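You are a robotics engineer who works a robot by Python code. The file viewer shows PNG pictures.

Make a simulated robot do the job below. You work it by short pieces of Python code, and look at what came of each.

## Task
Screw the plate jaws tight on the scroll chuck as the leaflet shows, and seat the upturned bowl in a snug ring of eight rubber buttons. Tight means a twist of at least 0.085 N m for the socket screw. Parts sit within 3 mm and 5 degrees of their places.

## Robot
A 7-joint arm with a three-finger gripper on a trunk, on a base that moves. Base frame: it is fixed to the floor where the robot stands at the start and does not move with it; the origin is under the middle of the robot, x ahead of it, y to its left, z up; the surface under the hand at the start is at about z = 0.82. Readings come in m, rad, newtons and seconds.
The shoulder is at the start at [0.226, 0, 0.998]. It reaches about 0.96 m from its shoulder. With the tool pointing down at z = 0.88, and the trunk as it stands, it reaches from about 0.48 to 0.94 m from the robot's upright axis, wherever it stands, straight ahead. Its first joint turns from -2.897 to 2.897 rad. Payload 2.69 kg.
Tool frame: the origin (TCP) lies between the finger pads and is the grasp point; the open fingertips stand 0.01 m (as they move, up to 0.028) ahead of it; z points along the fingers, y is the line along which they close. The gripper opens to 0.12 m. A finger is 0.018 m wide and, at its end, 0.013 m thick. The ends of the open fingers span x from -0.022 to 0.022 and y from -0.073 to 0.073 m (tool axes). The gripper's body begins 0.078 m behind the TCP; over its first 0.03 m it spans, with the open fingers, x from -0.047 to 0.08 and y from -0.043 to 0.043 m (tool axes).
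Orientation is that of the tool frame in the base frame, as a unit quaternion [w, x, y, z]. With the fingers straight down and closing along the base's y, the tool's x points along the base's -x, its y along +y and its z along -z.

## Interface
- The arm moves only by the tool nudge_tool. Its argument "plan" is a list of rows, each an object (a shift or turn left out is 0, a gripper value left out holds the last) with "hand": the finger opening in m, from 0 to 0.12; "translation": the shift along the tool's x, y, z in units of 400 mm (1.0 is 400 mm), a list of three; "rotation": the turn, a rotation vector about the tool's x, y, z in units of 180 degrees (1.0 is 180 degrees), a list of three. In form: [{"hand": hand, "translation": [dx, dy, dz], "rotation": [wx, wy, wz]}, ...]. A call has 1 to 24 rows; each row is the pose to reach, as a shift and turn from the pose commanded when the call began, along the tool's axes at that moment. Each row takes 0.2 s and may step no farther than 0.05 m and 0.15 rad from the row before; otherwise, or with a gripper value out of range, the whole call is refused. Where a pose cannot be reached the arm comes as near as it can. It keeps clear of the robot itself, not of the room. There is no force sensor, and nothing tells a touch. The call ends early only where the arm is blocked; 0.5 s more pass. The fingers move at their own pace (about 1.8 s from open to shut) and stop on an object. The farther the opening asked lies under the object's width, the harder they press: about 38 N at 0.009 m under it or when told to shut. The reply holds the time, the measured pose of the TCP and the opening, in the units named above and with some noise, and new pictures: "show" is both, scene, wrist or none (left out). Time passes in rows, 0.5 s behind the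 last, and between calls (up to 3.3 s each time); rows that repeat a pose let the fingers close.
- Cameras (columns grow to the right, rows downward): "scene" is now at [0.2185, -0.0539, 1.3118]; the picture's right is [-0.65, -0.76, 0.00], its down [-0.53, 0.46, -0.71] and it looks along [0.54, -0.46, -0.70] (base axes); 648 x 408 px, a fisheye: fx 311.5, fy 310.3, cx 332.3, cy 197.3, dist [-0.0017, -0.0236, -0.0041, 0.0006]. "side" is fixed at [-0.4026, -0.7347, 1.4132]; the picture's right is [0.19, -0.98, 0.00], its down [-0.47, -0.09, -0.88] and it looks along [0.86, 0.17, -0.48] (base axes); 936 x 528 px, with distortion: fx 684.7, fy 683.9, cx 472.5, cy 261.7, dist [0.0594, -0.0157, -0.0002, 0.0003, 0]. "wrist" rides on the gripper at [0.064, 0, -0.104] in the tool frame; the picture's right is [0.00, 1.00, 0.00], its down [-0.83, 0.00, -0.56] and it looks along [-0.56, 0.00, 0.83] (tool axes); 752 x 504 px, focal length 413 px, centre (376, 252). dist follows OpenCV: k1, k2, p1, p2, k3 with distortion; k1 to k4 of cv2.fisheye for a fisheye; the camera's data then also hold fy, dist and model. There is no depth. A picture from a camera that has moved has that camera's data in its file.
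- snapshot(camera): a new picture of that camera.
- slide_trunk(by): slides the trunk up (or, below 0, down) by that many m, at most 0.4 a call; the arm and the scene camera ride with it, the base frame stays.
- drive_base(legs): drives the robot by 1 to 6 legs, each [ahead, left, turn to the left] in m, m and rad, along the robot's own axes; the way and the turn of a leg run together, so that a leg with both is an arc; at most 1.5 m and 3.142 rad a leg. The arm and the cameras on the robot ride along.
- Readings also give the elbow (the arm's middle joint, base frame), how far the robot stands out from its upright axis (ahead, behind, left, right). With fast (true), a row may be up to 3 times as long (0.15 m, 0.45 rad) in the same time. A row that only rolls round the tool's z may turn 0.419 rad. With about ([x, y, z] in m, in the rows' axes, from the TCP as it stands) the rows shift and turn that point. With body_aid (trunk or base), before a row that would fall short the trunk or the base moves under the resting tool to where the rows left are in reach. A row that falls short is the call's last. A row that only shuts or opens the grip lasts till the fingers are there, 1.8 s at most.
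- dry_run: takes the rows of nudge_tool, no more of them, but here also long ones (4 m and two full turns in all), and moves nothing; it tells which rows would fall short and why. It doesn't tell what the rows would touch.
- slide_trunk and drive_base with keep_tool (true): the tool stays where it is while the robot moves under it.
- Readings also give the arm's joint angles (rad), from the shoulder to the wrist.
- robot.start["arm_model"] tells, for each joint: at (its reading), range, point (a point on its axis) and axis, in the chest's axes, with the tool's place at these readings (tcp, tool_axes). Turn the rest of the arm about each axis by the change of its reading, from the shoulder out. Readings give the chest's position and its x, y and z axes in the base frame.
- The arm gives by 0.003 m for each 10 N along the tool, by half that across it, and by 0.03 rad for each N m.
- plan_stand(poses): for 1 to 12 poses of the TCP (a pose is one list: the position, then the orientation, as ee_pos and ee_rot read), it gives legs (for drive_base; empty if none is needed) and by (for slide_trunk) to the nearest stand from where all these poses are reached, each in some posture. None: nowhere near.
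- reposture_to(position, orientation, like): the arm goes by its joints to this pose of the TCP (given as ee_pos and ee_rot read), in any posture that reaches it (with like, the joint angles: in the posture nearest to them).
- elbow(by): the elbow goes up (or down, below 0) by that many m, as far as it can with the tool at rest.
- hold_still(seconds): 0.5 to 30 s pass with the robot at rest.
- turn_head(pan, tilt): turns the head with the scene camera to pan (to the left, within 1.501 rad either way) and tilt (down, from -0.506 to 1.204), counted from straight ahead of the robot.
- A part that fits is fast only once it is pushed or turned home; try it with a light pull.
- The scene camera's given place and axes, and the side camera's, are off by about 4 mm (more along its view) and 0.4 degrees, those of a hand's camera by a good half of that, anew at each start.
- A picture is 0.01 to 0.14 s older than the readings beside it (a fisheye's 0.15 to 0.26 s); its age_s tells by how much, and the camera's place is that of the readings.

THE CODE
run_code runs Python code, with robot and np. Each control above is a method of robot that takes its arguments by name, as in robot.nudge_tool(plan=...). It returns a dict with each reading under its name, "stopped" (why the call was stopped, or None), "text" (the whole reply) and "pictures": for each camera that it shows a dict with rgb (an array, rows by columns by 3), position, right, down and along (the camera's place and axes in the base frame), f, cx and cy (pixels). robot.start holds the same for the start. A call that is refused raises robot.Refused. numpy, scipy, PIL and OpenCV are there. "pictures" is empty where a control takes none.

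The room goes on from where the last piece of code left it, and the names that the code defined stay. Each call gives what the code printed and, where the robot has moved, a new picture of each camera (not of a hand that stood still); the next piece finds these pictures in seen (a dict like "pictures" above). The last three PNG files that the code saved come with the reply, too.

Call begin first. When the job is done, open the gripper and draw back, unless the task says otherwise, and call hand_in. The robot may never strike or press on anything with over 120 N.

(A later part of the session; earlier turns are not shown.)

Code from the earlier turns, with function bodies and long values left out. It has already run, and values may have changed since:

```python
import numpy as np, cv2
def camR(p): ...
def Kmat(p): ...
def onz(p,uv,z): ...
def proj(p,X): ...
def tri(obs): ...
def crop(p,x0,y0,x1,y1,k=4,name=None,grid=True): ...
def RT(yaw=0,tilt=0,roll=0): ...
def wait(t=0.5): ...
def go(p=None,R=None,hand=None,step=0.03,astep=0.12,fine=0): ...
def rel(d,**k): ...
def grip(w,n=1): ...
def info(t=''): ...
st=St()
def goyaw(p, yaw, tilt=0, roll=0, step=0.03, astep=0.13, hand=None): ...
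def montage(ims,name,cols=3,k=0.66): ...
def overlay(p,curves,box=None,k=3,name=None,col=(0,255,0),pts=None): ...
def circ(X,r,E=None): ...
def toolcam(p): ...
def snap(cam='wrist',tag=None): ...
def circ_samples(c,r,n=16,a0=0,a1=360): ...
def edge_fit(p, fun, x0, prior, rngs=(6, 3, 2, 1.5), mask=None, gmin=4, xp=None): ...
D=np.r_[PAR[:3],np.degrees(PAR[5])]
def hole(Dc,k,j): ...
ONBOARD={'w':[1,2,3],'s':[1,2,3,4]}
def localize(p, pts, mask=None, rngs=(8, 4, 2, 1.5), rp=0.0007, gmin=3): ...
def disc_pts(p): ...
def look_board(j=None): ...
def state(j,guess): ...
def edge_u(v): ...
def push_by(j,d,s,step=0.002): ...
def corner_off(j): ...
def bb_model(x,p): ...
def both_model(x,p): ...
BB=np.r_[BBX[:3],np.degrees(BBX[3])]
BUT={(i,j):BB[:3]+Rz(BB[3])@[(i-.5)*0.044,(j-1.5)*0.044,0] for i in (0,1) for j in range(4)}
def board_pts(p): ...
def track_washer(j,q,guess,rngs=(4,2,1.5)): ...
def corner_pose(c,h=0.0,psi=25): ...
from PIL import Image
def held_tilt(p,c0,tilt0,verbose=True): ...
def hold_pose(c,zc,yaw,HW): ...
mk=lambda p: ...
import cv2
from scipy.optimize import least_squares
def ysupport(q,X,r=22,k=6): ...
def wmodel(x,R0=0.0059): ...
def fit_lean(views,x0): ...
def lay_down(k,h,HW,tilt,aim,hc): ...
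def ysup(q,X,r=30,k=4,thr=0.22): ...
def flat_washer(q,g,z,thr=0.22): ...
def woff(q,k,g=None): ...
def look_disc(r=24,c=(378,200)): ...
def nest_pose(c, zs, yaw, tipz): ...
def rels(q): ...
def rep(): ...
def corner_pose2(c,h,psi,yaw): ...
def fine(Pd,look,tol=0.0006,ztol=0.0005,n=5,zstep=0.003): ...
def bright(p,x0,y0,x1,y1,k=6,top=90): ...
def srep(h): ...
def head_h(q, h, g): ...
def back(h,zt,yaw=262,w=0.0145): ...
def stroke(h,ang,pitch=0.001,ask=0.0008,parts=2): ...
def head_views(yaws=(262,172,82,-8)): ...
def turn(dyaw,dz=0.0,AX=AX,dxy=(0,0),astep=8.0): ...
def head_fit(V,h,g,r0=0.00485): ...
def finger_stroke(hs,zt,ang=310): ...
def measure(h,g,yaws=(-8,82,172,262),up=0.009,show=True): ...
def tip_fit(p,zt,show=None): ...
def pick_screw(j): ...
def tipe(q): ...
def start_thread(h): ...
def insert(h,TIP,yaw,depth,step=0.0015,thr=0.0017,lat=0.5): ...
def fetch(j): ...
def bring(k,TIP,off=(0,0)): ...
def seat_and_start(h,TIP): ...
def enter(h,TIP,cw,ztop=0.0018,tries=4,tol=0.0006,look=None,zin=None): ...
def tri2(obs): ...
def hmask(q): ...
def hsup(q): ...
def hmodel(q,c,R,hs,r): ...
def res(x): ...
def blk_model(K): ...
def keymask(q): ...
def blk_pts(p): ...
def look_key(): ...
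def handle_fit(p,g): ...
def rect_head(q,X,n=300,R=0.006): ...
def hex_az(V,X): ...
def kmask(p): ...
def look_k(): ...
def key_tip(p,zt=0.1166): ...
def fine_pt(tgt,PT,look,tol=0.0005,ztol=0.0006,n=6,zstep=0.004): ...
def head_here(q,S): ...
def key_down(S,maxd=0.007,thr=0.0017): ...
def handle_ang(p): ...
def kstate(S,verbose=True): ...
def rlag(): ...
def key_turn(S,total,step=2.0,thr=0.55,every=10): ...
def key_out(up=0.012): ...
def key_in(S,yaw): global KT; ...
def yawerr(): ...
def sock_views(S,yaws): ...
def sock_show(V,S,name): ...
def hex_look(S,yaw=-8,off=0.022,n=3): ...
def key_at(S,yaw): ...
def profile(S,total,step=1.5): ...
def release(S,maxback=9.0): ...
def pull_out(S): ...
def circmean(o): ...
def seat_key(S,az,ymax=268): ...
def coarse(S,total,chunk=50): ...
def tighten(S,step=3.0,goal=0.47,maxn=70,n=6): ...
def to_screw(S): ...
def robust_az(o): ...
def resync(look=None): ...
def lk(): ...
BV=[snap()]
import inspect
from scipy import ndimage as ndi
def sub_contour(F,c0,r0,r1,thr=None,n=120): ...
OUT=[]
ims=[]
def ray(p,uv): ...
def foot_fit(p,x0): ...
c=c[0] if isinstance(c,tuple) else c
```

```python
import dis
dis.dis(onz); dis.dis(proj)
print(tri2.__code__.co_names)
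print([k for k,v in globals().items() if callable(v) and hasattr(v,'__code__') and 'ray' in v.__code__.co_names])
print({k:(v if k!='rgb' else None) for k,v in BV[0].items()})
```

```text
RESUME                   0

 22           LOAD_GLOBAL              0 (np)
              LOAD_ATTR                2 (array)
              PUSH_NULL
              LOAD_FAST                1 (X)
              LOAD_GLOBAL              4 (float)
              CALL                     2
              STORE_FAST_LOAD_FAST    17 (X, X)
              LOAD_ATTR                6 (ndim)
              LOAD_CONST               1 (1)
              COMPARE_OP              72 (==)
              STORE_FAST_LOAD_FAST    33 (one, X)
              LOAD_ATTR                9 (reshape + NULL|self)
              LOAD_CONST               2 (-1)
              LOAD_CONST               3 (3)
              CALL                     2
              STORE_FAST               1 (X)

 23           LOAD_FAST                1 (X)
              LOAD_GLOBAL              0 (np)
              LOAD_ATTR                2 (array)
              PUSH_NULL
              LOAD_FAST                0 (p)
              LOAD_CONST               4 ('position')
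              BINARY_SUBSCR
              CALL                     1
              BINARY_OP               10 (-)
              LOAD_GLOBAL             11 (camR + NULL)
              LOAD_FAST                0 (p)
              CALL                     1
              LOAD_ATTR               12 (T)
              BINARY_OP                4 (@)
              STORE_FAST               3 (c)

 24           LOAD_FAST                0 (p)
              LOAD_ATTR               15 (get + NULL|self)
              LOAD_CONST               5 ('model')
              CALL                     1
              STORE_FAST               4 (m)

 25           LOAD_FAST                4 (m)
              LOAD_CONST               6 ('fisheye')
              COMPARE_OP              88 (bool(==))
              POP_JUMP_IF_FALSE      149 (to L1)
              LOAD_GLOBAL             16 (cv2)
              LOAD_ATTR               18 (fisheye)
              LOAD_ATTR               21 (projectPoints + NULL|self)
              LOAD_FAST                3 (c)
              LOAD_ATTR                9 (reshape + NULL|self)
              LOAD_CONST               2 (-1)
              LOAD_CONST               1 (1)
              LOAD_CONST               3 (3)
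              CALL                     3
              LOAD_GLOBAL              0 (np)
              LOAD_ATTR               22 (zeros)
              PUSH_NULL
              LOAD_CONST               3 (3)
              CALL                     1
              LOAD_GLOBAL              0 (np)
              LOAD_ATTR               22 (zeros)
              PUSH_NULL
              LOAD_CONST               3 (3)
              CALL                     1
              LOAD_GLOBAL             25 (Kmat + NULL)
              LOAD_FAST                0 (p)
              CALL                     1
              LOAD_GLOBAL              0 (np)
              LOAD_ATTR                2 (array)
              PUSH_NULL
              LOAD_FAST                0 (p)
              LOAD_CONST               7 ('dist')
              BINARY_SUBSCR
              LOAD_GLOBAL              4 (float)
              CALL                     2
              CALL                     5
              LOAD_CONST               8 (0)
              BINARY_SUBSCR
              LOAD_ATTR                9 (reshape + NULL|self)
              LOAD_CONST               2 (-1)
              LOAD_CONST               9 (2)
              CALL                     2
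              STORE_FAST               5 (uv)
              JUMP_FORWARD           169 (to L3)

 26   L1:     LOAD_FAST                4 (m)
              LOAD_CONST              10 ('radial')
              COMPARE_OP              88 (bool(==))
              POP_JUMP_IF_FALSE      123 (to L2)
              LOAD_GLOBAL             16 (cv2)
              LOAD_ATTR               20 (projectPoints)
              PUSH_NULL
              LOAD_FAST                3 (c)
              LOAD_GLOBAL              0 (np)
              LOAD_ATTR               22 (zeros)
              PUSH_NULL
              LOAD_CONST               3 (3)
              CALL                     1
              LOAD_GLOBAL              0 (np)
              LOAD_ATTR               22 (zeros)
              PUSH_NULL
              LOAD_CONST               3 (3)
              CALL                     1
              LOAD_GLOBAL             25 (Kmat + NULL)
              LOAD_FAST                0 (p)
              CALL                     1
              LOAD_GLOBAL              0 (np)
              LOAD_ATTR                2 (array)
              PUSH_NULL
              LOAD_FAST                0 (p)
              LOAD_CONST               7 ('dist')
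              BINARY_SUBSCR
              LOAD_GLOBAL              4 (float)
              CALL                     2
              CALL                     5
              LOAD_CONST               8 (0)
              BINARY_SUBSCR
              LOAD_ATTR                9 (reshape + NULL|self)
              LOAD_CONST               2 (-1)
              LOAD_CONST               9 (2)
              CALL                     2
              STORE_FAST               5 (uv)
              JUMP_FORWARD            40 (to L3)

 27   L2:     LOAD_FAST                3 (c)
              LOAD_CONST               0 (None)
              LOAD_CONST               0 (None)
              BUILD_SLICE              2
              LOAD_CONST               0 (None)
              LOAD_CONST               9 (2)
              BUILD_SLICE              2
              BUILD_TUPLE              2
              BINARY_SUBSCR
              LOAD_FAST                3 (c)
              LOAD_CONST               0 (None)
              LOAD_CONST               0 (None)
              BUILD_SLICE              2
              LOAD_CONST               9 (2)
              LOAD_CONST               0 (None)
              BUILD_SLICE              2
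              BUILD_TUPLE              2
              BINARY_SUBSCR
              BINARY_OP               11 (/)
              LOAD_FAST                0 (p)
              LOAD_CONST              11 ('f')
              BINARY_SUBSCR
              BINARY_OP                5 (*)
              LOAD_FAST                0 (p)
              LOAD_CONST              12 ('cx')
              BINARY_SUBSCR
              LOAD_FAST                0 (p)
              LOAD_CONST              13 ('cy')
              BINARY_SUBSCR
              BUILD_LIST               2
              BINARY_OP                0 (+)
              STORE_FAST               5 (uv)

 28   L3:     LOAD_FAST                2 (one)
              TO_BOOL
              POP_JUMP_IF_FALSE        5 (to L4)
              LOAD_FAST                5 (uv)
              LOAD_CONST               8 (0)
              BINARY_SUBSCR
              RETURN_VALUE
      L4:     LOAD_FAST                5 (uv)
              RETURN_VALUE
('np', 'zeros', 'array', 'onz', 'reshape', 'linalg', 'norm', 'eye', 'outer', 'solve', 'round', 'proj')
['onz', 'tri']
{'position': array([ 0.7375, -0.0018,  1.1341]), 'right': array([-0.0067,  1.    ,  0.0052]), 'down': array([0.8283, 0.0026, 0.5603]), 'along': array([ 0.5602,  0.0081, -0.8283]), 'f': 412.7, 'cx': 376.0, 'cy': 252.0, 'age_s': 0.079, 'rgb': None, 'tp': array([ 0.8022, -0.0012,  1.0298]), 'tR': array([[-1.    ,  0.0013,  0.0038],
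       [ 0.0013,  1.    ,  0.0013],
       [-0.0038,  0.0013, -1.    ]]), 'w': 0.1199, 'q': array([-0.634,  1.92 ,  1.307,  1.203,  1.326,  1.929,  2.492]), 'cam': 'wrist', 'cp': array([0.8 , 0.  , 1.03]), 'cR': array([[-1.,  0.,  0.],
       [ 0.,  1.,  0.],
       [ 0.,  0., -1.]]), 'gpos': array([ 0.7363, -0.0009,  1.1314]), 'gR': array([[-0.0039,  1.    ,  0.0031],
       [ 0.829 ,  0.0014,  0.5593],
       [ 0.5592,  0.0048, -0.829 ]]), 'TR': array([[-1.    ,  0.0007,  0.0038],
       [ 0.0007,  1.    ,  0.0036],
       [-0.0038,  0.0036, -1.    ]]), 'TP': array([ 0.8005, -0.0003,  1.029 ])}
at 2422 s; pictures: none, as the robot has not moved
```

```python
print(' '.join(f"{i.opname}:{i.argrepr}" for i in dis.get_instructions(onz)))
print(' '.join(f"{i.opname}:{i.argrepr}" for i in dis.get_instructions(tri))[:1500])
print(' '.join(f"{i.opname}:{i.argrepr}" for i in dis.get_instructions(Kmat)))
```

```text
RESUME: LOAD_GLOBAL:ray + NULL LOAD_FAST_LOAD_FAST:p, uv CALL: STORE_FAST:d LOAD_GLOBAL:np LOAD_ATTR:array PUSH_NULL: LOAD_FAST:p LOAD_CONST:'position' BINARY_SUBSCR: CALL: STORE_FAST:o LOAD_FAST_LOAD_FAST:o, d LOAD_FAST_LOAD_FAST:z, o LOAD_CONST:2 BINARY_SUBSCR: BINARY_OP:- LOAD_FAST:d LOAD_CONST:None LOAD_CONST:None BUILD_SLICE: LOAD_CONST:2 BUILD_TUPLE: BINARY_SUBSCR: BINARY_OP:/ LOAD_CONST:None LOAD_CONST:None BUILD_SLICE: LOAD_CONST:None BUILD_TUPLE: BINARY_SUBSCR: BINARY_OP:* BINARY_OP:+ STORE_FAST:r LOAD_GLOBAL:np LOAD_ATTR:ndim PUSH_NULL: LOAD_FAST:uv CALL: LOAD_CONST:1 COMPARE_OP:bool(==) POP_JUMP_IF_FALSE:to L1 LOAD_FAST:r LOAD_CONST:0 BINARY_SUBSCR: RETURN_VALUE: LOAD_FAST:r RETURN_VALUE:
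RESUME: LOAD_GLOBAL:np LOAD_ATTR:zeros PUSH_NULL: LOAD_CONST:(3, 3) CALL: STORE_FAST:A LOAD_GLOBAL:np LOAD_ATTR:zeros PUSH_NULL: LOAD_CONST:3 CALL: STORE_FAST:b LOAD_FAST:obs GET_ITER: FOR_ITER:to L2 UNPACK_SEQUENCE: STORE_FAST_STORE_FAST:p, uv LOAD_GLOBAL:ray + NULL LOAD_FAST_LOAD_FAST:p, uv CALL: LOAD_CONST:0 BINARY_SUBSCR: STORE_FAST:d LOAD_GLOBAL:np LOAD_ATTR:eye PUSH_NULL: LOAD_CONST:3 CALL: LOAD_GLOBAL:np LOAD_ATTR:outer PUSH_NULL: LOAD_FAST_LOAD_FAST:d, d CALL: BINARY_OP:- STORE_FAST_LOAD_FAST:M, A LOAD_FAST:M BINARY_OP:+= STORE_FAST_LOAD_FAST:A, b LOAD_FAST:M LOAD_GLOBAL:np LOAD_ATTR:array PUSH_NULL: LOAD_FAST:p LOAD_CONST:'position' BINARY_SUBSCR: CALL: BINARY_OP:@ BINARY_OP:+= STORE_FAST:b JUMP_BACKWARD:to L1 END_FOR: POP_TOP: LOAD_GLOBAL:np LOAD_ATTR:linalg LOAD_ATTR:solve + NULL|self LOAD_FAST_LOAD_FAST:A, b CALL: STORE_FAST:X LOAD_FAST_LOAD_FAST:X, obs GET_ITER: LOAD_FAST_AND_CLEAR:p LOAD_FAST_AND_CLEAR:uv SWAP: BUILD_LIST: SWAP: GET_ITER: FOR_ITER:to L4 UNPACK_SEQUENCE: STORE_FAST_STORE_FAST:p, uv LOAD_GLOBAL:np LOAD_ATTR:round PUSH_NULL: LOAD_GLOBAL:proj + NULL LOAD_FAST_LOAD_FAST:p, X CALL: LOAD_GLOBAL:np LOAD_ATTR:array PUSH_NULL: LOAD_FAST:uv CALL: BINARY_OP:- LOAD_CONST:1 CALL: LIST_APPEND: JUMP_BACKWARD:to L3 END_FOR: POP_TOP: SWAP: STORE_FAST:uv STORE_FAST:p BUILD_TUPLE: RETURN_VALUE: SWAP: POP_TOP: SWAP: STORE_FAST:uv STORE_FAST:p RERAISE:
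RESUME: LOAD_GLOBAL:np LOAD_ATTR:array PUSH_NULL: LOAD_FAST:p LOAD_CONST:'f' BINARY_SUBSCR: LOAD_CONST:0 LOAD_FAST:p LOAD_CONST:'cx' BINARY_SUBSCR: BUILD_LIST: LOAD_CONST:0 LOAD_FAST:p LOAD_ATTR:get + NULL|self LOAD_CONST:'fy' LOAD_FAST:p LOAD_CONST:'f' BINARY_SUBSCR: CALL: LOAD_FAST:p LOAD_CONST:'cy' BINARY_SUBSCR: BUILD_LIST: BUILD_LIST: LOAD_CONST:(0, 0, 1.0) LIST_EXTEND: BUILD_LIST: CALL: RETURN_VALUE:
at 2422 s; pictures: none, as the robot has not moved
```

```python
def ray(p,uv):
    uv=np.array(uv,float).reshape(-1,2); m=p.get('model')
    if m=='fisheye': n=cv2.fisheye.undistortPoints(uv.reshape(-1,1,2),Kmat(p),np.array(p['dist'],float)).reshape(-1,2)
    elif m=='radial': n=cv2.undistortPoints(uv.reshape(-1,1,2),Kmat(p),np.array(p['dist'],float)).reshape(-1,2)
    else: n=(uv-[p['cx'],p['cy']])/p['f']
    d=np.c_[n,np.ones(len(n))]@camR(p); return d/np.linalg.norm(d,axis=1)[:,None]
for cam in ['wrist','scene','side']:
    p=snap(cam); X=np.array([0.9,0.02,0.85]); print(cam,np.round((onz(p,proj(p,X),0.85)-X)*1e3,3))
def foot_fit(p,x0):
    def fun(x):
        X,T=circ_samples(np.array([x[0],x[1],x[2]]),x[3],n=48); return p,X,T
    return edge_fit(p,fun,np.array(x0),[0.01,0.01,0.00001,0.01],rngs=(8,4,2,1.5),gmin=2)
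c=tri2([(BV[0],(376.5,262.5)),(BV[1],(379,208)),(BV[2],(337,238)),(BV[3],(378,240.5)),(BV[4],(349,203))]); print(c)
c=c[0] if isinstance(c,tuple) else c
for p in BV:
    x,I=foot_fit(p,[c[0],c[1],c[2],0.023]); print('foot',np.round(x*1e3,2),I['inl'],I['med'])
```

```text
wrist [ 0. -0.  0.]
scene [0.05  0.019 0.   ]
side [0.091 0.055 0.   ]
(array([0.9146, 0.0003, 0.8841]), array([1.8, 2.1, 0.9, 1.7, 1. ]))
foot [917.07   0.79 884.06  25.2 ] 48 0.04861610070822141
foot [914.78   0.34 884.06  25.18] 48 0.04412989968671106
foot [915.45  -0.8  884.06  25.09] 48 0.08756073990274314
foot [916.48   1.08 884.06  25.19] 48 0.05898819913944596
foot [914.41   1.23 884.06  25.11] 48 0.05883871393026395
at 2422 s; pictures: none, as the robot has not moved
```

```python
BOWL=np.array([0.9157,0.0005,0.8841])
goyaw([0.76,-0.10,1.05],45,step=0.03)
goyaw([0.60,-0.25,1.02],10,step=0.03,hand=0.034); wait(); info()
goyaw([0.553,-0.2726,0.92],0,step=0.02); wait(); info()
q=look_board(); print(q['I']['inl'],q['I']['med'],q['e'],q['TP'])
crop(q,200,20,560,300,3,'a.png')
```

```text
p [ 0.6035 -0.2476  1.0207] err(mm) [3.46 2.39 0.7 ] yaw 10.19 z [ 0.0031  0.0079 -1.    ] rerr [ 0.45 -0.18  0.19] w 0.0339 q [-0.353  1.932  1.187  1.73   1.136  1.869  1.459]
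 p [ 0.5573 -0.2723  0.922 ] err(mm) [4.3  0.33 2.  ] yaw 0.29 z [ 0.  0. -1.] rerr [0.   0.   0.29] w 0.0339 q [-0.323  1.805  1.299  1.967  1.248  1.724  1.447]
255 0.10500742818424555 [ 0.0005  0.0014 -0.0004 -0.0002  0.0009  0.0011] [ 0.5553 -0.2723  0.921 ]
at 2429 s; pictures: scene, wrist, side, a.png
```

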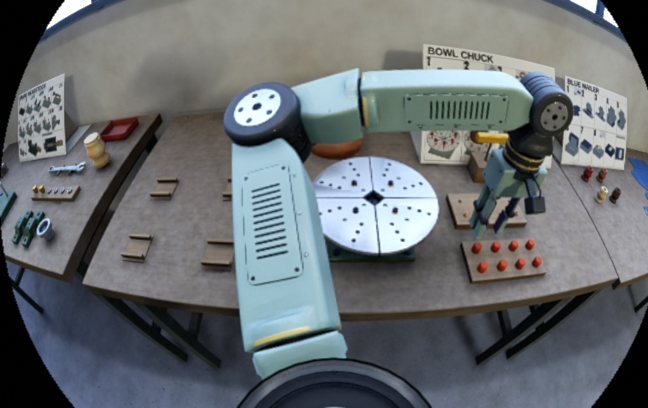

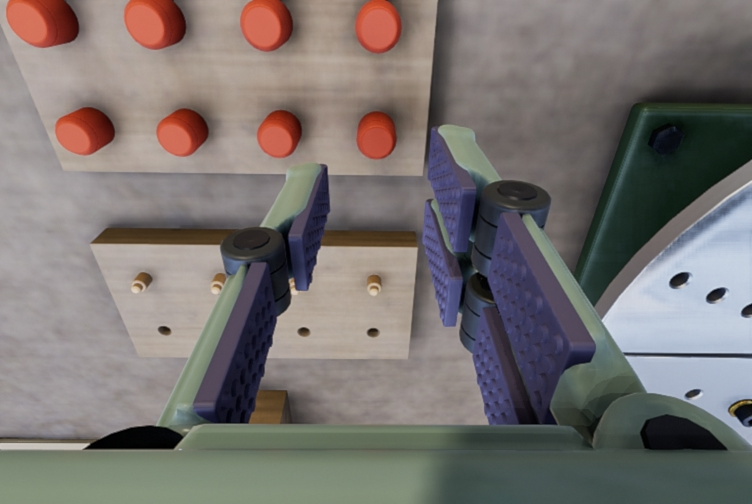

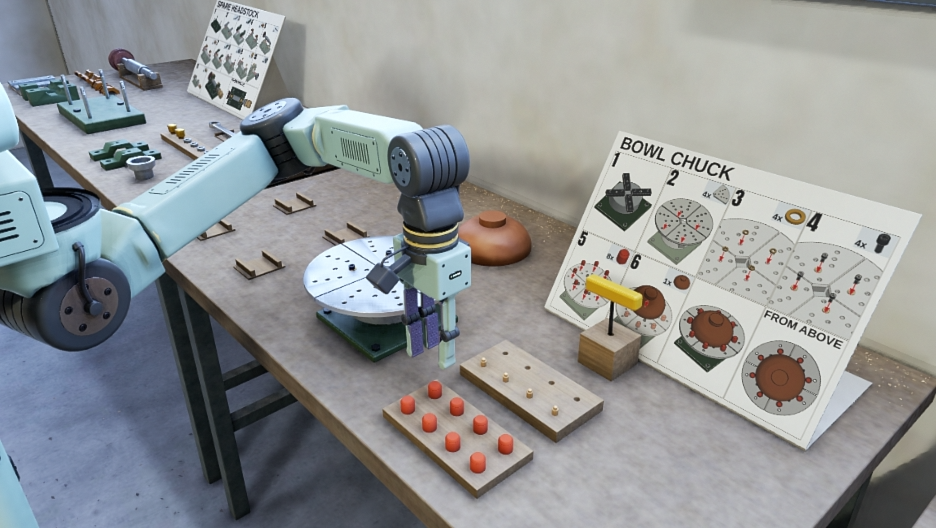

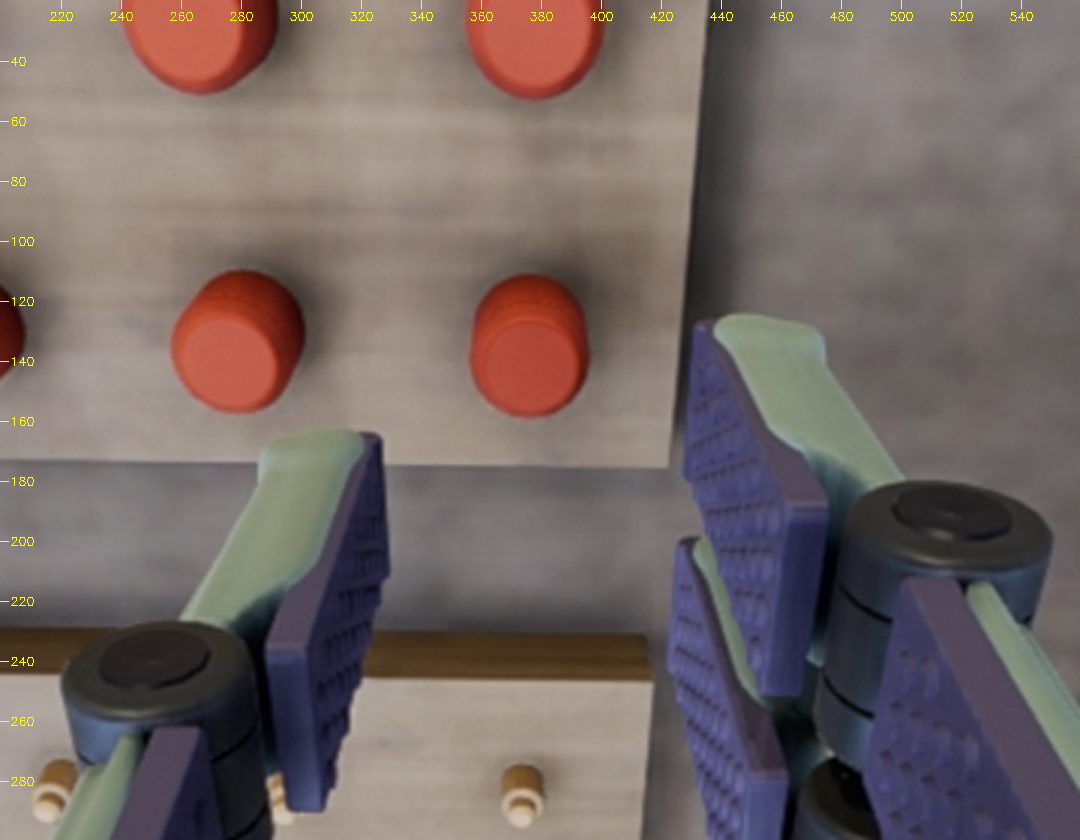

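```python
def redF(p):
    im=p['rgb'].astype(float); return (im[...,0]-im[...,1])/(im[...,0]+im[...,1]+20)
def red_contour(p,c0,rmax=45,n=96,lev=None):
    F=ndi.gaussian_filter(redF(p),0.6); out=[]
    fin=np.median(F[int(c0[1])-4:int(c0[1])+5,int(c0[0])-4:int(c0[0])+5])
    for a in np.linspace(0,2*np.pi,n,endpoint=False):
        rs=np.arange(0,rmax,0.2); xs=c0[0]+rs*np.cos(a); ys=c0[1]+rs*np.sin(a)
        v=ndi.map_coordinates(F,[ys,xs],order=1,cval=np.nan)
        i=np.argmax(~(v>0.22))
        if i<20 or i>len(rs)-20 or np.isnan(v[i-15:i+20]).any(): continue
        hi=v[i-15]; lo=v[i+15]; l=(hi+lo)/2; seg=v[i-15:i+16]; j=np.argmax(seg<l)
        r=rs[i-15+j]-0.2*(l-seg[j])/(seg[j-1]-seg[j]+1e-9)
        out.append([c0[0]+r*np.cos(a),c0[1]+r*np.sin(a),lo])
    return np.array(out)
AN=np.linspace(0,2*np.pi,72,endpoint=False); CS=np.c_[np.cos(AN),np.sin(AN)]
def but_hull(p,base,ax,prof):
    ax=ax/np.linalg.norm(ax); e1=np.cross(ax,[0,1,0.]); e1/=np.linalg.norm(e1); e2=np.cross(ax,e1)
    X=np.vstack([base+ax*z+r*(CS[:,:1]*e1+CS[:,1:]*e2) for r,z in prof]); return proj(p,X)
AN2=np.linspace(0,2*np.pi,180,endpoint=False); CS2=np.c_[np.cos(AN2),np.sin(AN2)]
def hull_dist(U,C):
    return ((C[:,:2]@CS2.T)-(U@CS2.T).max(0)).max(1)
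qb=q; obs=[]
for key in [(1,0),(1,1),(1,2),(1,3),(0,1),(0,2),(0,3)]:
    c0=proj(q,BUT[key]+[0,0,0.009]); obs.append((key,red_contour(q,c0)))
def res(x,prof=None):
    prof=[(x[0],0),(x[1],x[2]),(x[3],x[4])]; r=[]
    for n,(key,C) in enumerate(obs):
        r.append(hull_dist(but_hull(q,BUT[key]+np.r_[x[5+2*n:7+2*n],0],np.array([0,0,1.]),prof),C))
    return np.r_[np.concatenate(r),x[5:]/0.0007]
f=least_squares(res,np.r_[0.0088,0.0088,0.015,0.007,0.018,np.zeros(14)],x_scale=1e-3,loss='soft_l1',f_scale=0.3); print(np.round(f.x*1e3,2),f.fun.std())
bright(q,30,90,130,170,8,200) if False else None
im=cv2.resize(q['rgb'][0:170,0:420],None,fx=4,fy=4,interpolation=cv2.INTER_CUBIC); Image.fromarray(im).save('a.png')
```

```text
[ 8.79  8.9  13.7   7.36 16.16  0.24 -0.53  0.24 -0.39  0.24 -0.18  0.18  0.06  0.05 -0.29  0.04 -0.1  -0.01  0.04] 0.1620338372412552
at 2429 s; pictures: a.png
```

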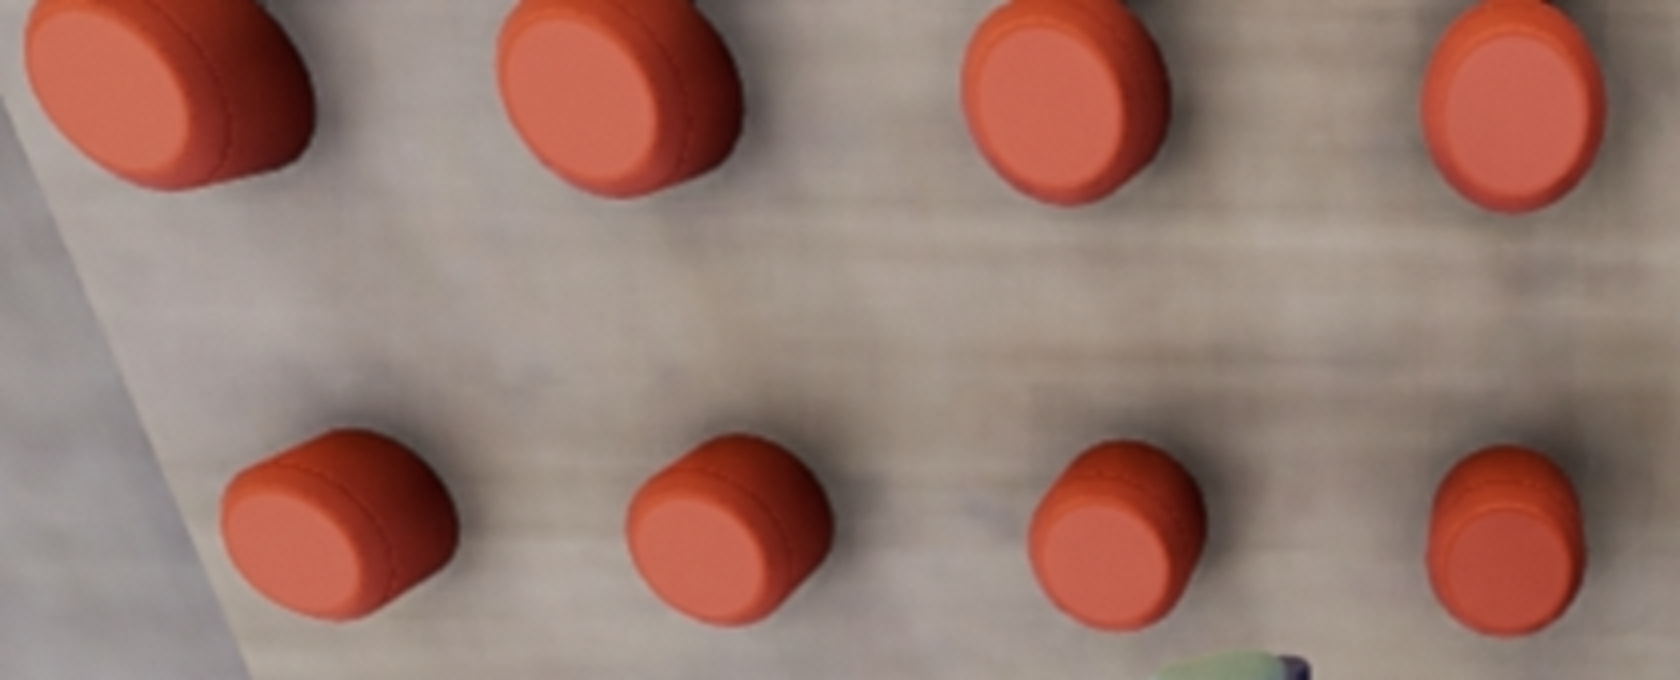

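```python
PROF=[(0.0088,0),(0.0089,0.0137),(0.00736,0.01616)]
BAX=np.array([-0.0002,0.0005,0.0])
def but_down(key,yaw=0):
    c=BUT[key]; Pd=np.r_[c[:2],c[2]+0.0025+0.0298]-RT(yaw)@BAX
    goyaw(Pd+[0,0,0.025],yaw,step=0.02); resync(look_board)
    go(Pd+[0,0,0.018],step=0.005); q=look_board(); d=Pd+[0,0,0.018]-q['TP']; print('  first',np.round(d*1e3,2))
    rel(np.r_[d[:2],d[2]-0.013],step=0.005)
    return fine(Pd,look_board,tol=0.0007,ztol=0.0008,n=5,zstep=0.005)
grip(0.030)
q,d=but_down((1,3)); info()
crop(q,280,100,480,260,5,'a.png')
```

```text
resync [1.59 0.75 0.85]
  first [ 0.11 -0.69  0.29]
  need [ 0.54  0.79 -5.87]
  need [-0.44 -0.26 -1.21]
  need [-0.41 -0.32  0.  ]
 p [ 0.5554 -0.2731  0.8652] err(mm) [1.63 0.2  1.71] yaw 0.29 z [ 0.  0. -1.] rerr [0.   0.   0.29] w 0.0301 q [-0.33   1.738  1.398  2.028  1.346  1.651  1.426]
at 2439 s; pictures: scene, wrist, side, a.png
```

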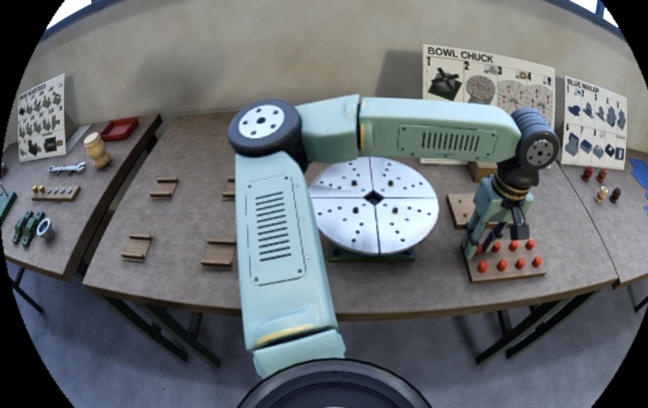

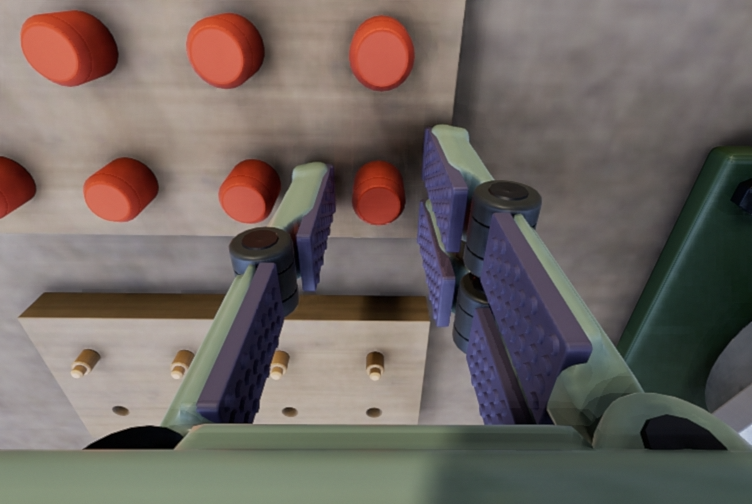

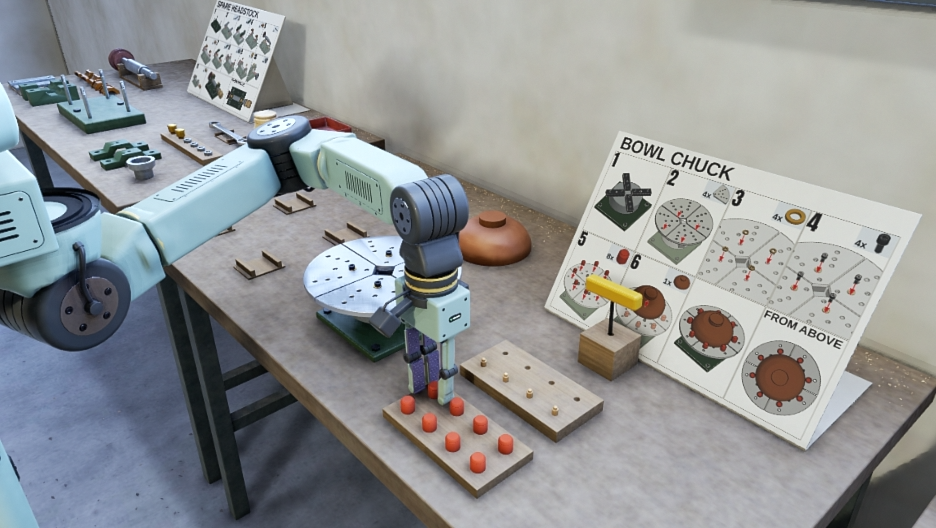

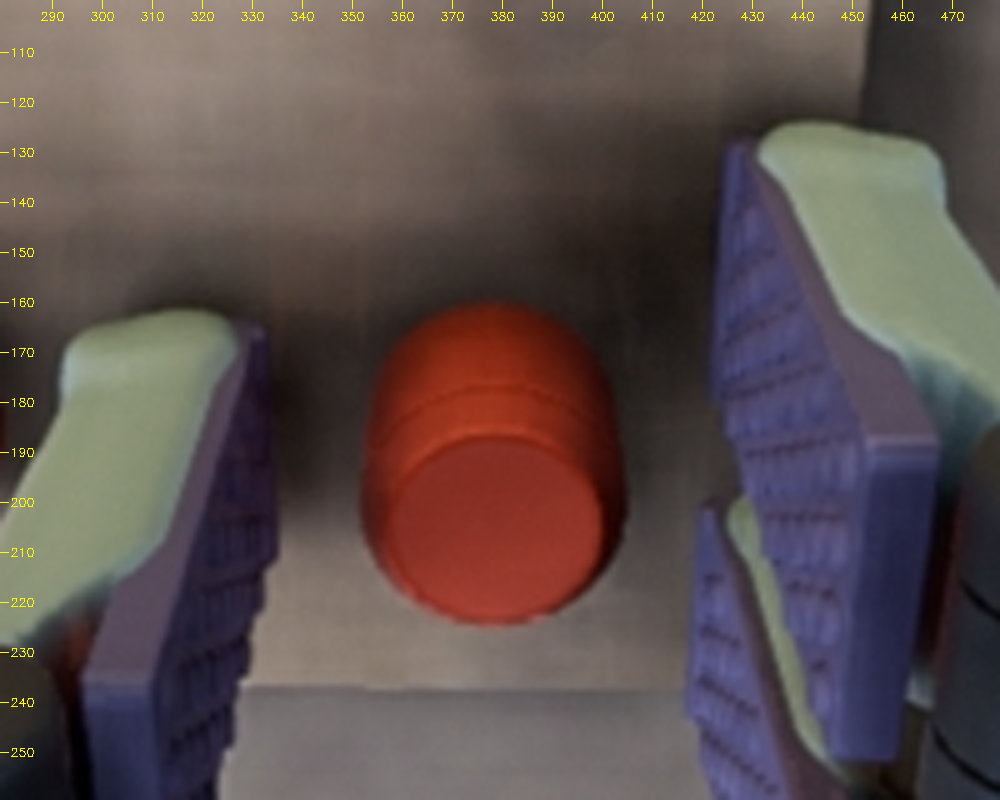

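```python
def but_fit(p,base0,ax0,zfree=False,tilt=False,show=None,sides=True):
    # p: picture in any frame; base0: centre of the button's underside, ax0: toward its top
    c0=proj(p,base0+ax0*0.010); C=red_contour(p,c0,rmax=55)
    if not sides:
        d=C[:,:2]-c0; C=C[abs(d[:,1])>0.35*abs(d[:,0])]
    def res(x):
        U=but_hull(p,base0+x[:3],ax0+np.r_[x[3:5],0],PROF)
        return np.r_[hull_dist(U,C),x[2]/(0.003 if zfree else 1e-5),x[3:5]/(0.05 if tilt else 1e-5)]
    f=least_squares(res,np.zeros(5),x_scale=[1e-3]*3+[0.03]*2,loss='soft_l1',f_scale=0.25)
    b=base0+f.x[:3]; a=ax0+np.r_[f.x[3:5],0]; a/=np.linalg.norm(a)
    if show:
        x0,y0=int(c0[0])-50,int(c0[1])-50; k=7
        im=cv2.resize(p['rgb'][y0:y0+100,x0:x0+100],None,fx=k,fy=k,interpolation=cv2.INTER_CUBIC)
        for u in but_hull(p,b,a,PROF): cv2.circle(im,(int((u[0]-x0+.5)*k),int((u[1]-y0+.5)*k)),1,(0,255,0),-1)
        for u in C: cv2.circle(im,(int((u[0]-x0+.5)*k),int((u[1]-y0+.5)*k)),2,(255,255,0),-1)
        Image.fromarray(im).save(show)
    return b,a,np.median(abs(f.fun[:len(C)])),len(C)
def but_hand(q,zb,**k):
    return but_fit(toolcam(q),np.array([0,0.0005,zb]),np.array([0,0,-1.]),**k)
zb=q['TP'][2]-BB[2]
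print('before',but_hand(q,zb), but_hand(q,zb,zfree=True,tilt=True))
ONBOARD['b'].remove((1,3))
grip(0.006); q=look_board(); zb=q['TP'][2]-BB[2]; print('w',st.w,'zb',zb)
print('gripped',but_hand(q,zb), but_hand(q,zb,zfree=True,tilt=True,show='a.png'))
c0=st.cp[2]; z0=q['TP'][2]
for dz in [0.002,0.002,0.003,0.003,0.004]:
    rel([0,0,dz],step=0.002); q=look_board(); lag=(st.cp[2]-c0)-(q['TP'][2]-z0)
    print('up %.1f lag %.2f'%((q['TP'][2]-z0)*1e3,lag*1e3),st.w,q['I']['inl'],but_hand(q,zb,zfree=True))
    if lag>0.004: break
```

```text
before (array([0.0001, 0.0002, 0.0323]), array([-0.,  0., -1.]), np.float64(0.3078570670954264), 96) (array([0.0004, 0.0001, 0.0326]), array([-0.0685,  0.0097, -0.9976]), np.float64(0.20887722723468016), 96)
w 0.0167 zb 0.032280541360685144
gripped (array([0.0002, 0.0002, 0.0323]), array([-0.,  0., -1.]), np.float64(0.7105464674612278), 96) (array([ 0.0006, -0.0001,  0.0329]), array([-0.1227,  0.0372, -0.9917]), np.float64(0.3494792063839043), 96)
up 1.4 lag 0.60 0.0167 152 (array([0.0013, 0.0002, 0.0299]), array([-0.,  0., -1.]), np.float64(0.33511966660321946), 96)
up 3.5 lag 0.53 0.0167 153 (array([0.0013, 0.0003, 0.0298]), array([-0.,  0., -1.]), np.float64(0.3076107679693223), 96)
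up 6.9 lag 0.14 0.0167 161 (array([0.0012, 0.0003, 0.0301]), array([-0.,  0., -1.]), np.float64(0.3822394297982328), 96)
up 10.0 lag -0.03 0.0167 161 (array([0.001 , 0.0003, 0.0304]), array([-0.,  0., -1.]), np.float64(0.39617652946297177), 96)
up 14.7 lag -0.72 0.0167 181 (array([0.0006, 0.0003, 0.0311]), array([-0.,  0., -1.]), np.float64(0.4418706281153675), 96)
at 2446 s; pictures: scene, wrist, side, a.png
```

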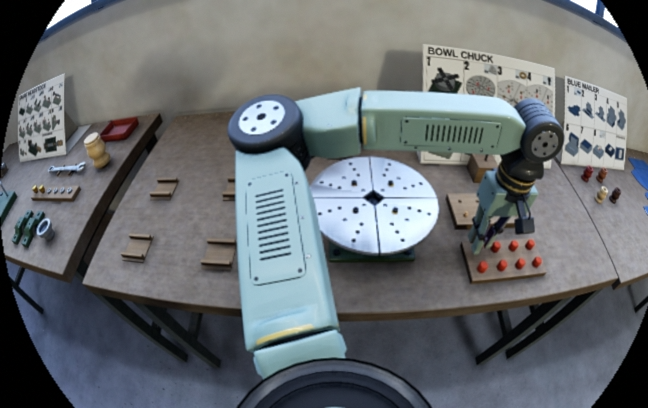

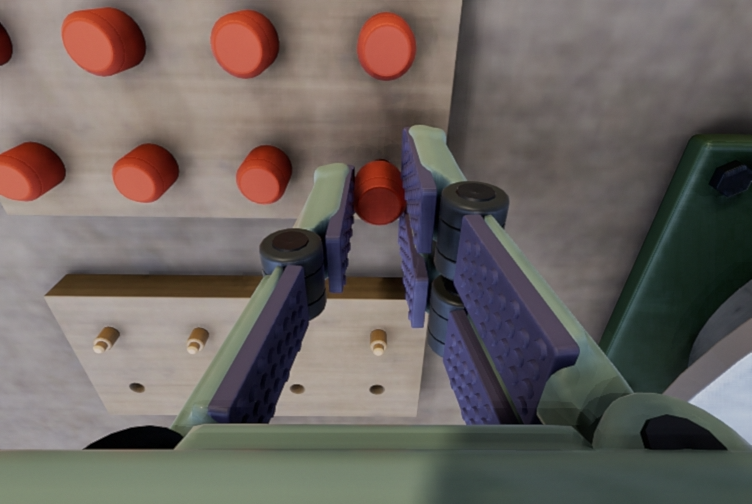

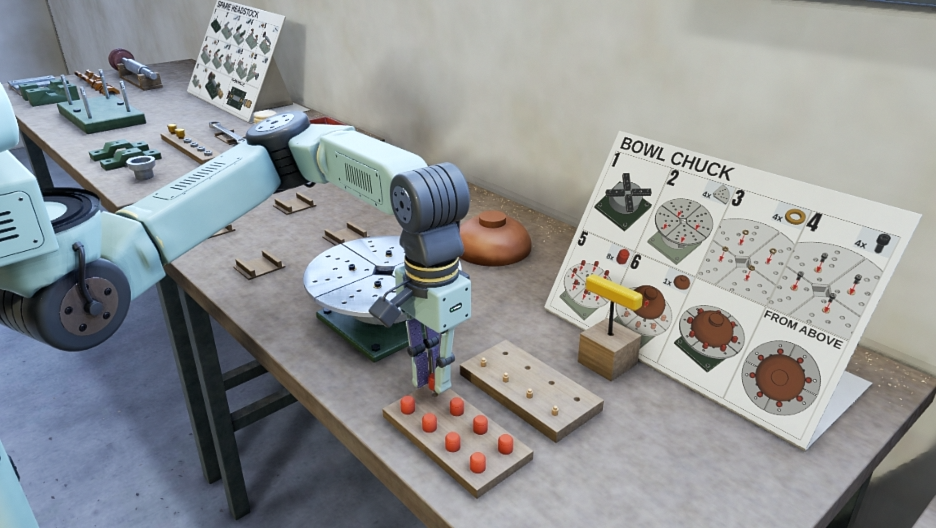

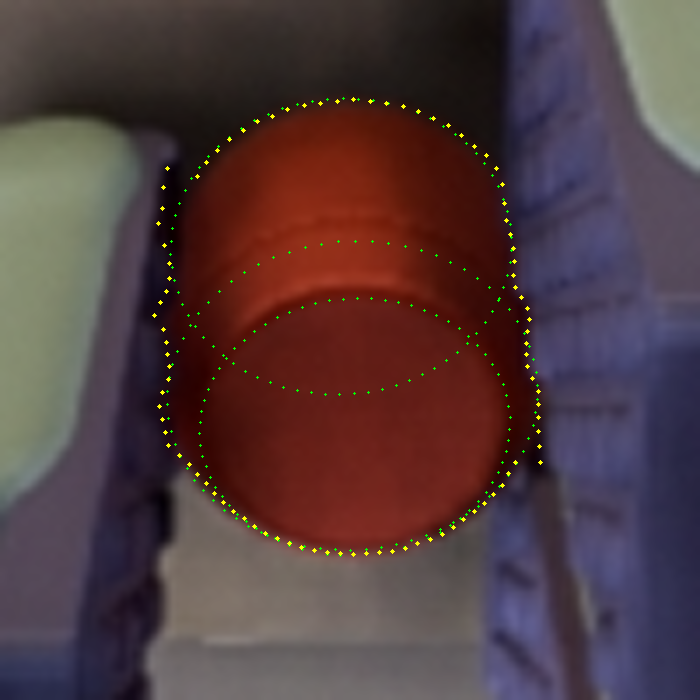

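```python
ZB=0.0323
rel([0,0.009,0],step=0.003); q=look_board(); c0=st.cp[2]; z0=q['TP'][2]; log=[]
for i in range(13):
    rel([0,0,-0.001],step=0.001); q=look_board(); lag=(c0-st.cp[2])-(z0-q['TP'][2]); hgt=q['TP'][2]-ZB-BB[2]; log.append((hgt,lag))
    print('underside %.2f lag %.2f'%(hgt*1e3,lag*1e3), np.round(but_hand(q,ZB)[0]*1e3,2))
    if len(log)>2 and lag>0.0022 and log[-3][0]-hgt<0.0007: break
rel([0,0,0.01],step=0.003)
```

```text
underside 13.42 lag 1.01 [ 0.1   0.22 32.3 ]
underside 12.52 lag 1.11 [ 0.13  0.2  32.3 ]
underside 11.00 lag 0.59 [ 0.16  0.17 32.3 ]
underside 9.93 lag 0.52 [ 0.18  0.19 32.3 ]
underside 9.13 lag 0.72 [ 0.17  0.2  32.3 ]
underside 9.16 lag 1.75 [ 0.18  0.18 32.3 ]
underside 8.02 lag 1.61 [ 0.19  0.18 32.3 ]
underside 7.60 lag 2.19 [ 0.2   0.19 32.3 ]
underside 7.58 lag 3.17 [ 0.18  0.18 32.3 ]
at 2458 s; pictures: scene, wrist, side
```

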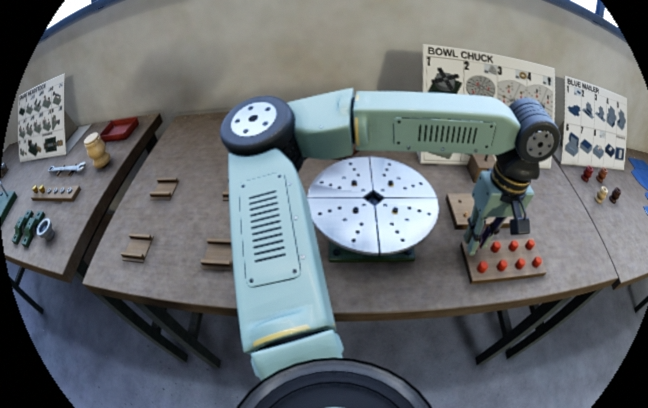

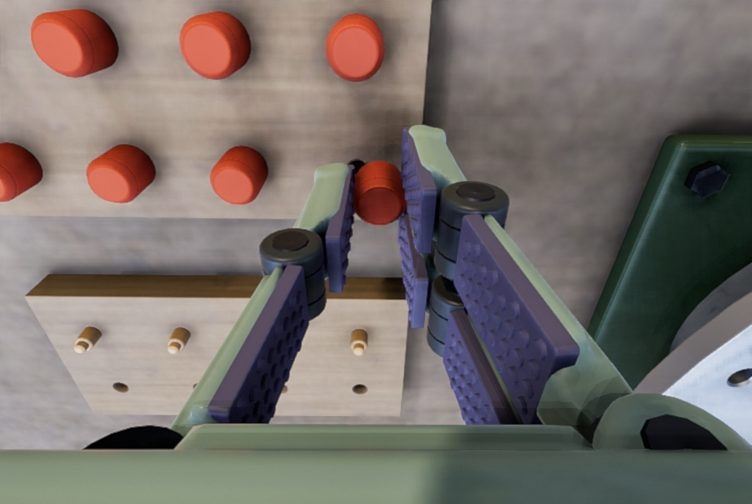

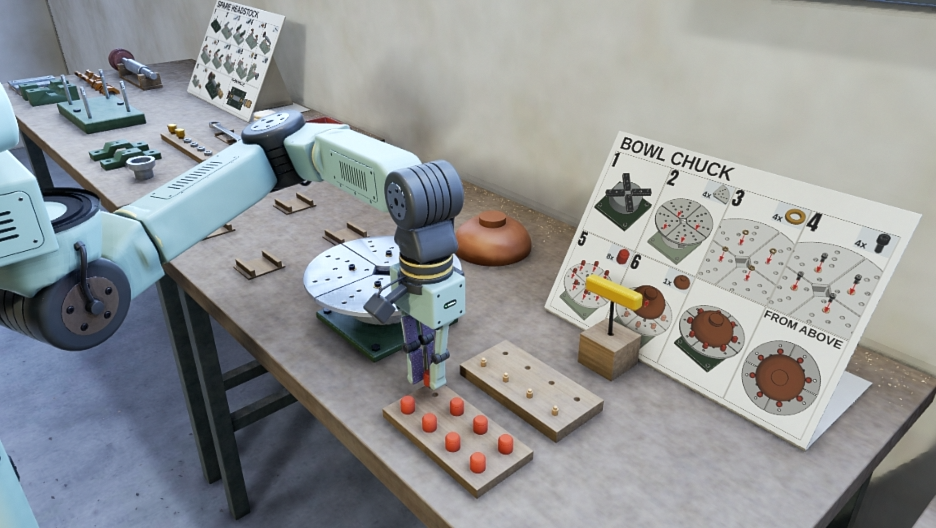

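```python
PIN=0.0076
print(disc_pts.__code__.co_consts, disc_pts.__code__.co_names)
def redmask(p): return ndi.binary_dilation(ndi.binary_opening(redF(p)>0.25,iterations=2),iterations=5)
def look_b():
    wait(); p=snap(); q=localize(p,disc_pts,redmask(p)); assert q['I']['inl']>60 and np.linalg.norm(q['e'][:3])<0.004,(q['I']['inl'],q['e']); return q
def but_to(h,yaw,TIP):
    go(np.r_[st.cp[:2],0.90],step=0.01); 
    go(np.r_[st.cp[:2],0.99],step=0.03)
    goyaw(np.r_[h[:2],0.99],yaw,step=0.035)
    go(np.r_[h[:2],h[2]+0.012]-st.cR@TIP,step=0.01); resync(look_b)
    go(np.r_[h[:2],h[2]+0.007]-st.cR@TIP,step=0.003)
    return look_b()
TIP=np.array([0.00015,0.0002,ZB+PIN]); h=hole(D,0,4); print(h,[np.round(hole(D,k,j),4) for k in range(4) for j in (4,7)])
q=but_to(h,0,TIP); print(q['I']['inl'],q['I']['med'],q['e'], (q['TP']+q['TR']@TIP-h)*1e3, but_hand(q,ZB)); info()
```

```text
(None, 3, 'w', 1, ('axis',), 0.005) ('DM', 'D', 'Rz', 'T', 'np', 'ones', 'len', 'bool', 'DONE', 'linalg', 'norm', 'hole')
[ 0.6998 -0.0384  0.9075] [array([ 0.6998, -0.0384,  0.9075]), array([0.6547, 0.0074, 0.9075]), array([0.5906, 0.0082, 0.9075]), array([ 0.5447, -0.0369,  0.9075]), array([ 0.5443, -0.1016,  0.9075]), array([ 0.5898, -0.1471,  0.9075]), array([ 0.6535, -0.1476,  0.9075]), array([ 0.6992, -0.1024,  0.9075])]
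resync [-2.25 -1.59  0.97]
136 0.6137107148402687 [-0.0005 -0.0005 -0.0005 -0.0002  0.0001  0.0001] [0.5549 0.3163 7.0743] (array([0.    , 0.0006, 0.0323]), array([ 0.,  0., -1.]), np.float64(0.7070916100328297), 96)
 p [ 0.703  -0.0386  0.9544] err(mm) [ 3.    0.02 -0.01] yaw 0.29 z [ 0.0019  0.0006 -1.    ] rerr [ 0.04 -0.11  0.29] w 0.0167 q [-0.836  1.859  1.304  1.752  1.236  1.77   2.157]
at 2468 s; pictures: scene, wrist, side
```

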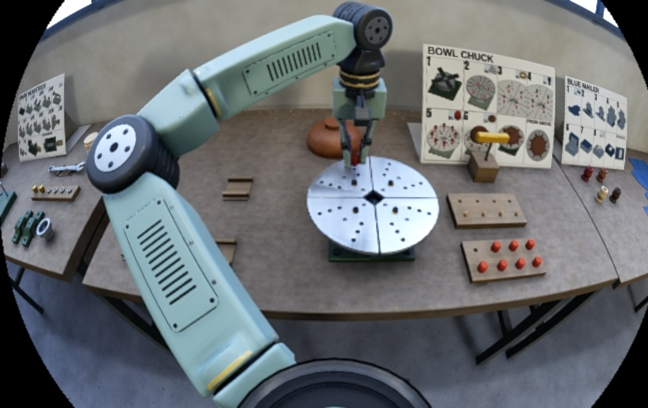

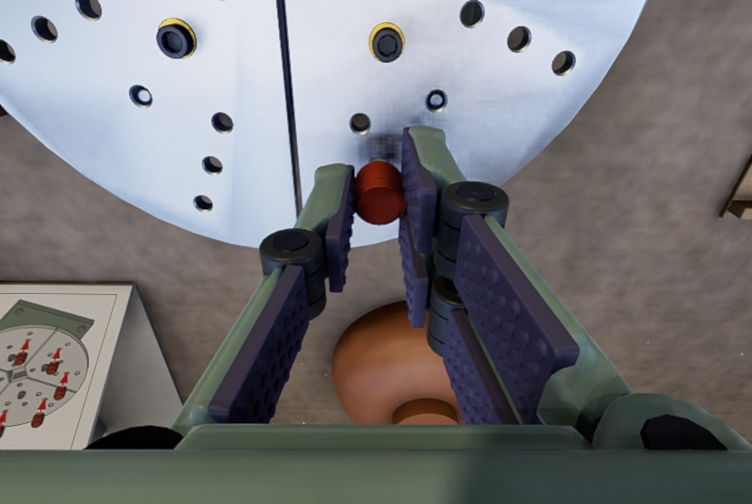

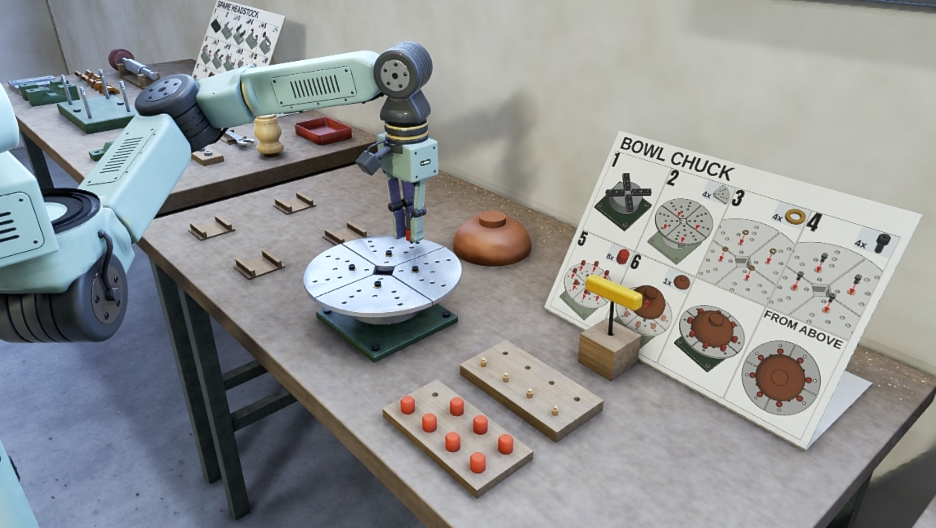

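```python
X,T_=disc_pts(q); U=proj(q,X)
def show_fit(q,box,k,name):
    x0,y0,x1,y1=box; im=cv2.resize(q['rgb'][y0:y1,x0:x1],None,fx=k,fy=k,interpolation=cv2.INTER_CUBIC)
    for u in proj(q,disc_pts(q)[0]): cv2.circle(im,(int((u[0]-x0+.5)*k),int((u[1]-y0+.5)*k)),2,(0,255,0),-1)
    for u in q['I']['tgt']: cv2.circle(im,(int((u[0]-x0+.5)*k),int((u[1]-y0+.5)*k)),1,(255,0,0),-1)
    Image.fromarray(im).save(name)
show_fit(q,(100,0,660,260),3,'a.png'); show_fit(q,(330,0,600,150),6,'b.png')
```

```text
at 2468 s; pictures: a.png, b.png
```

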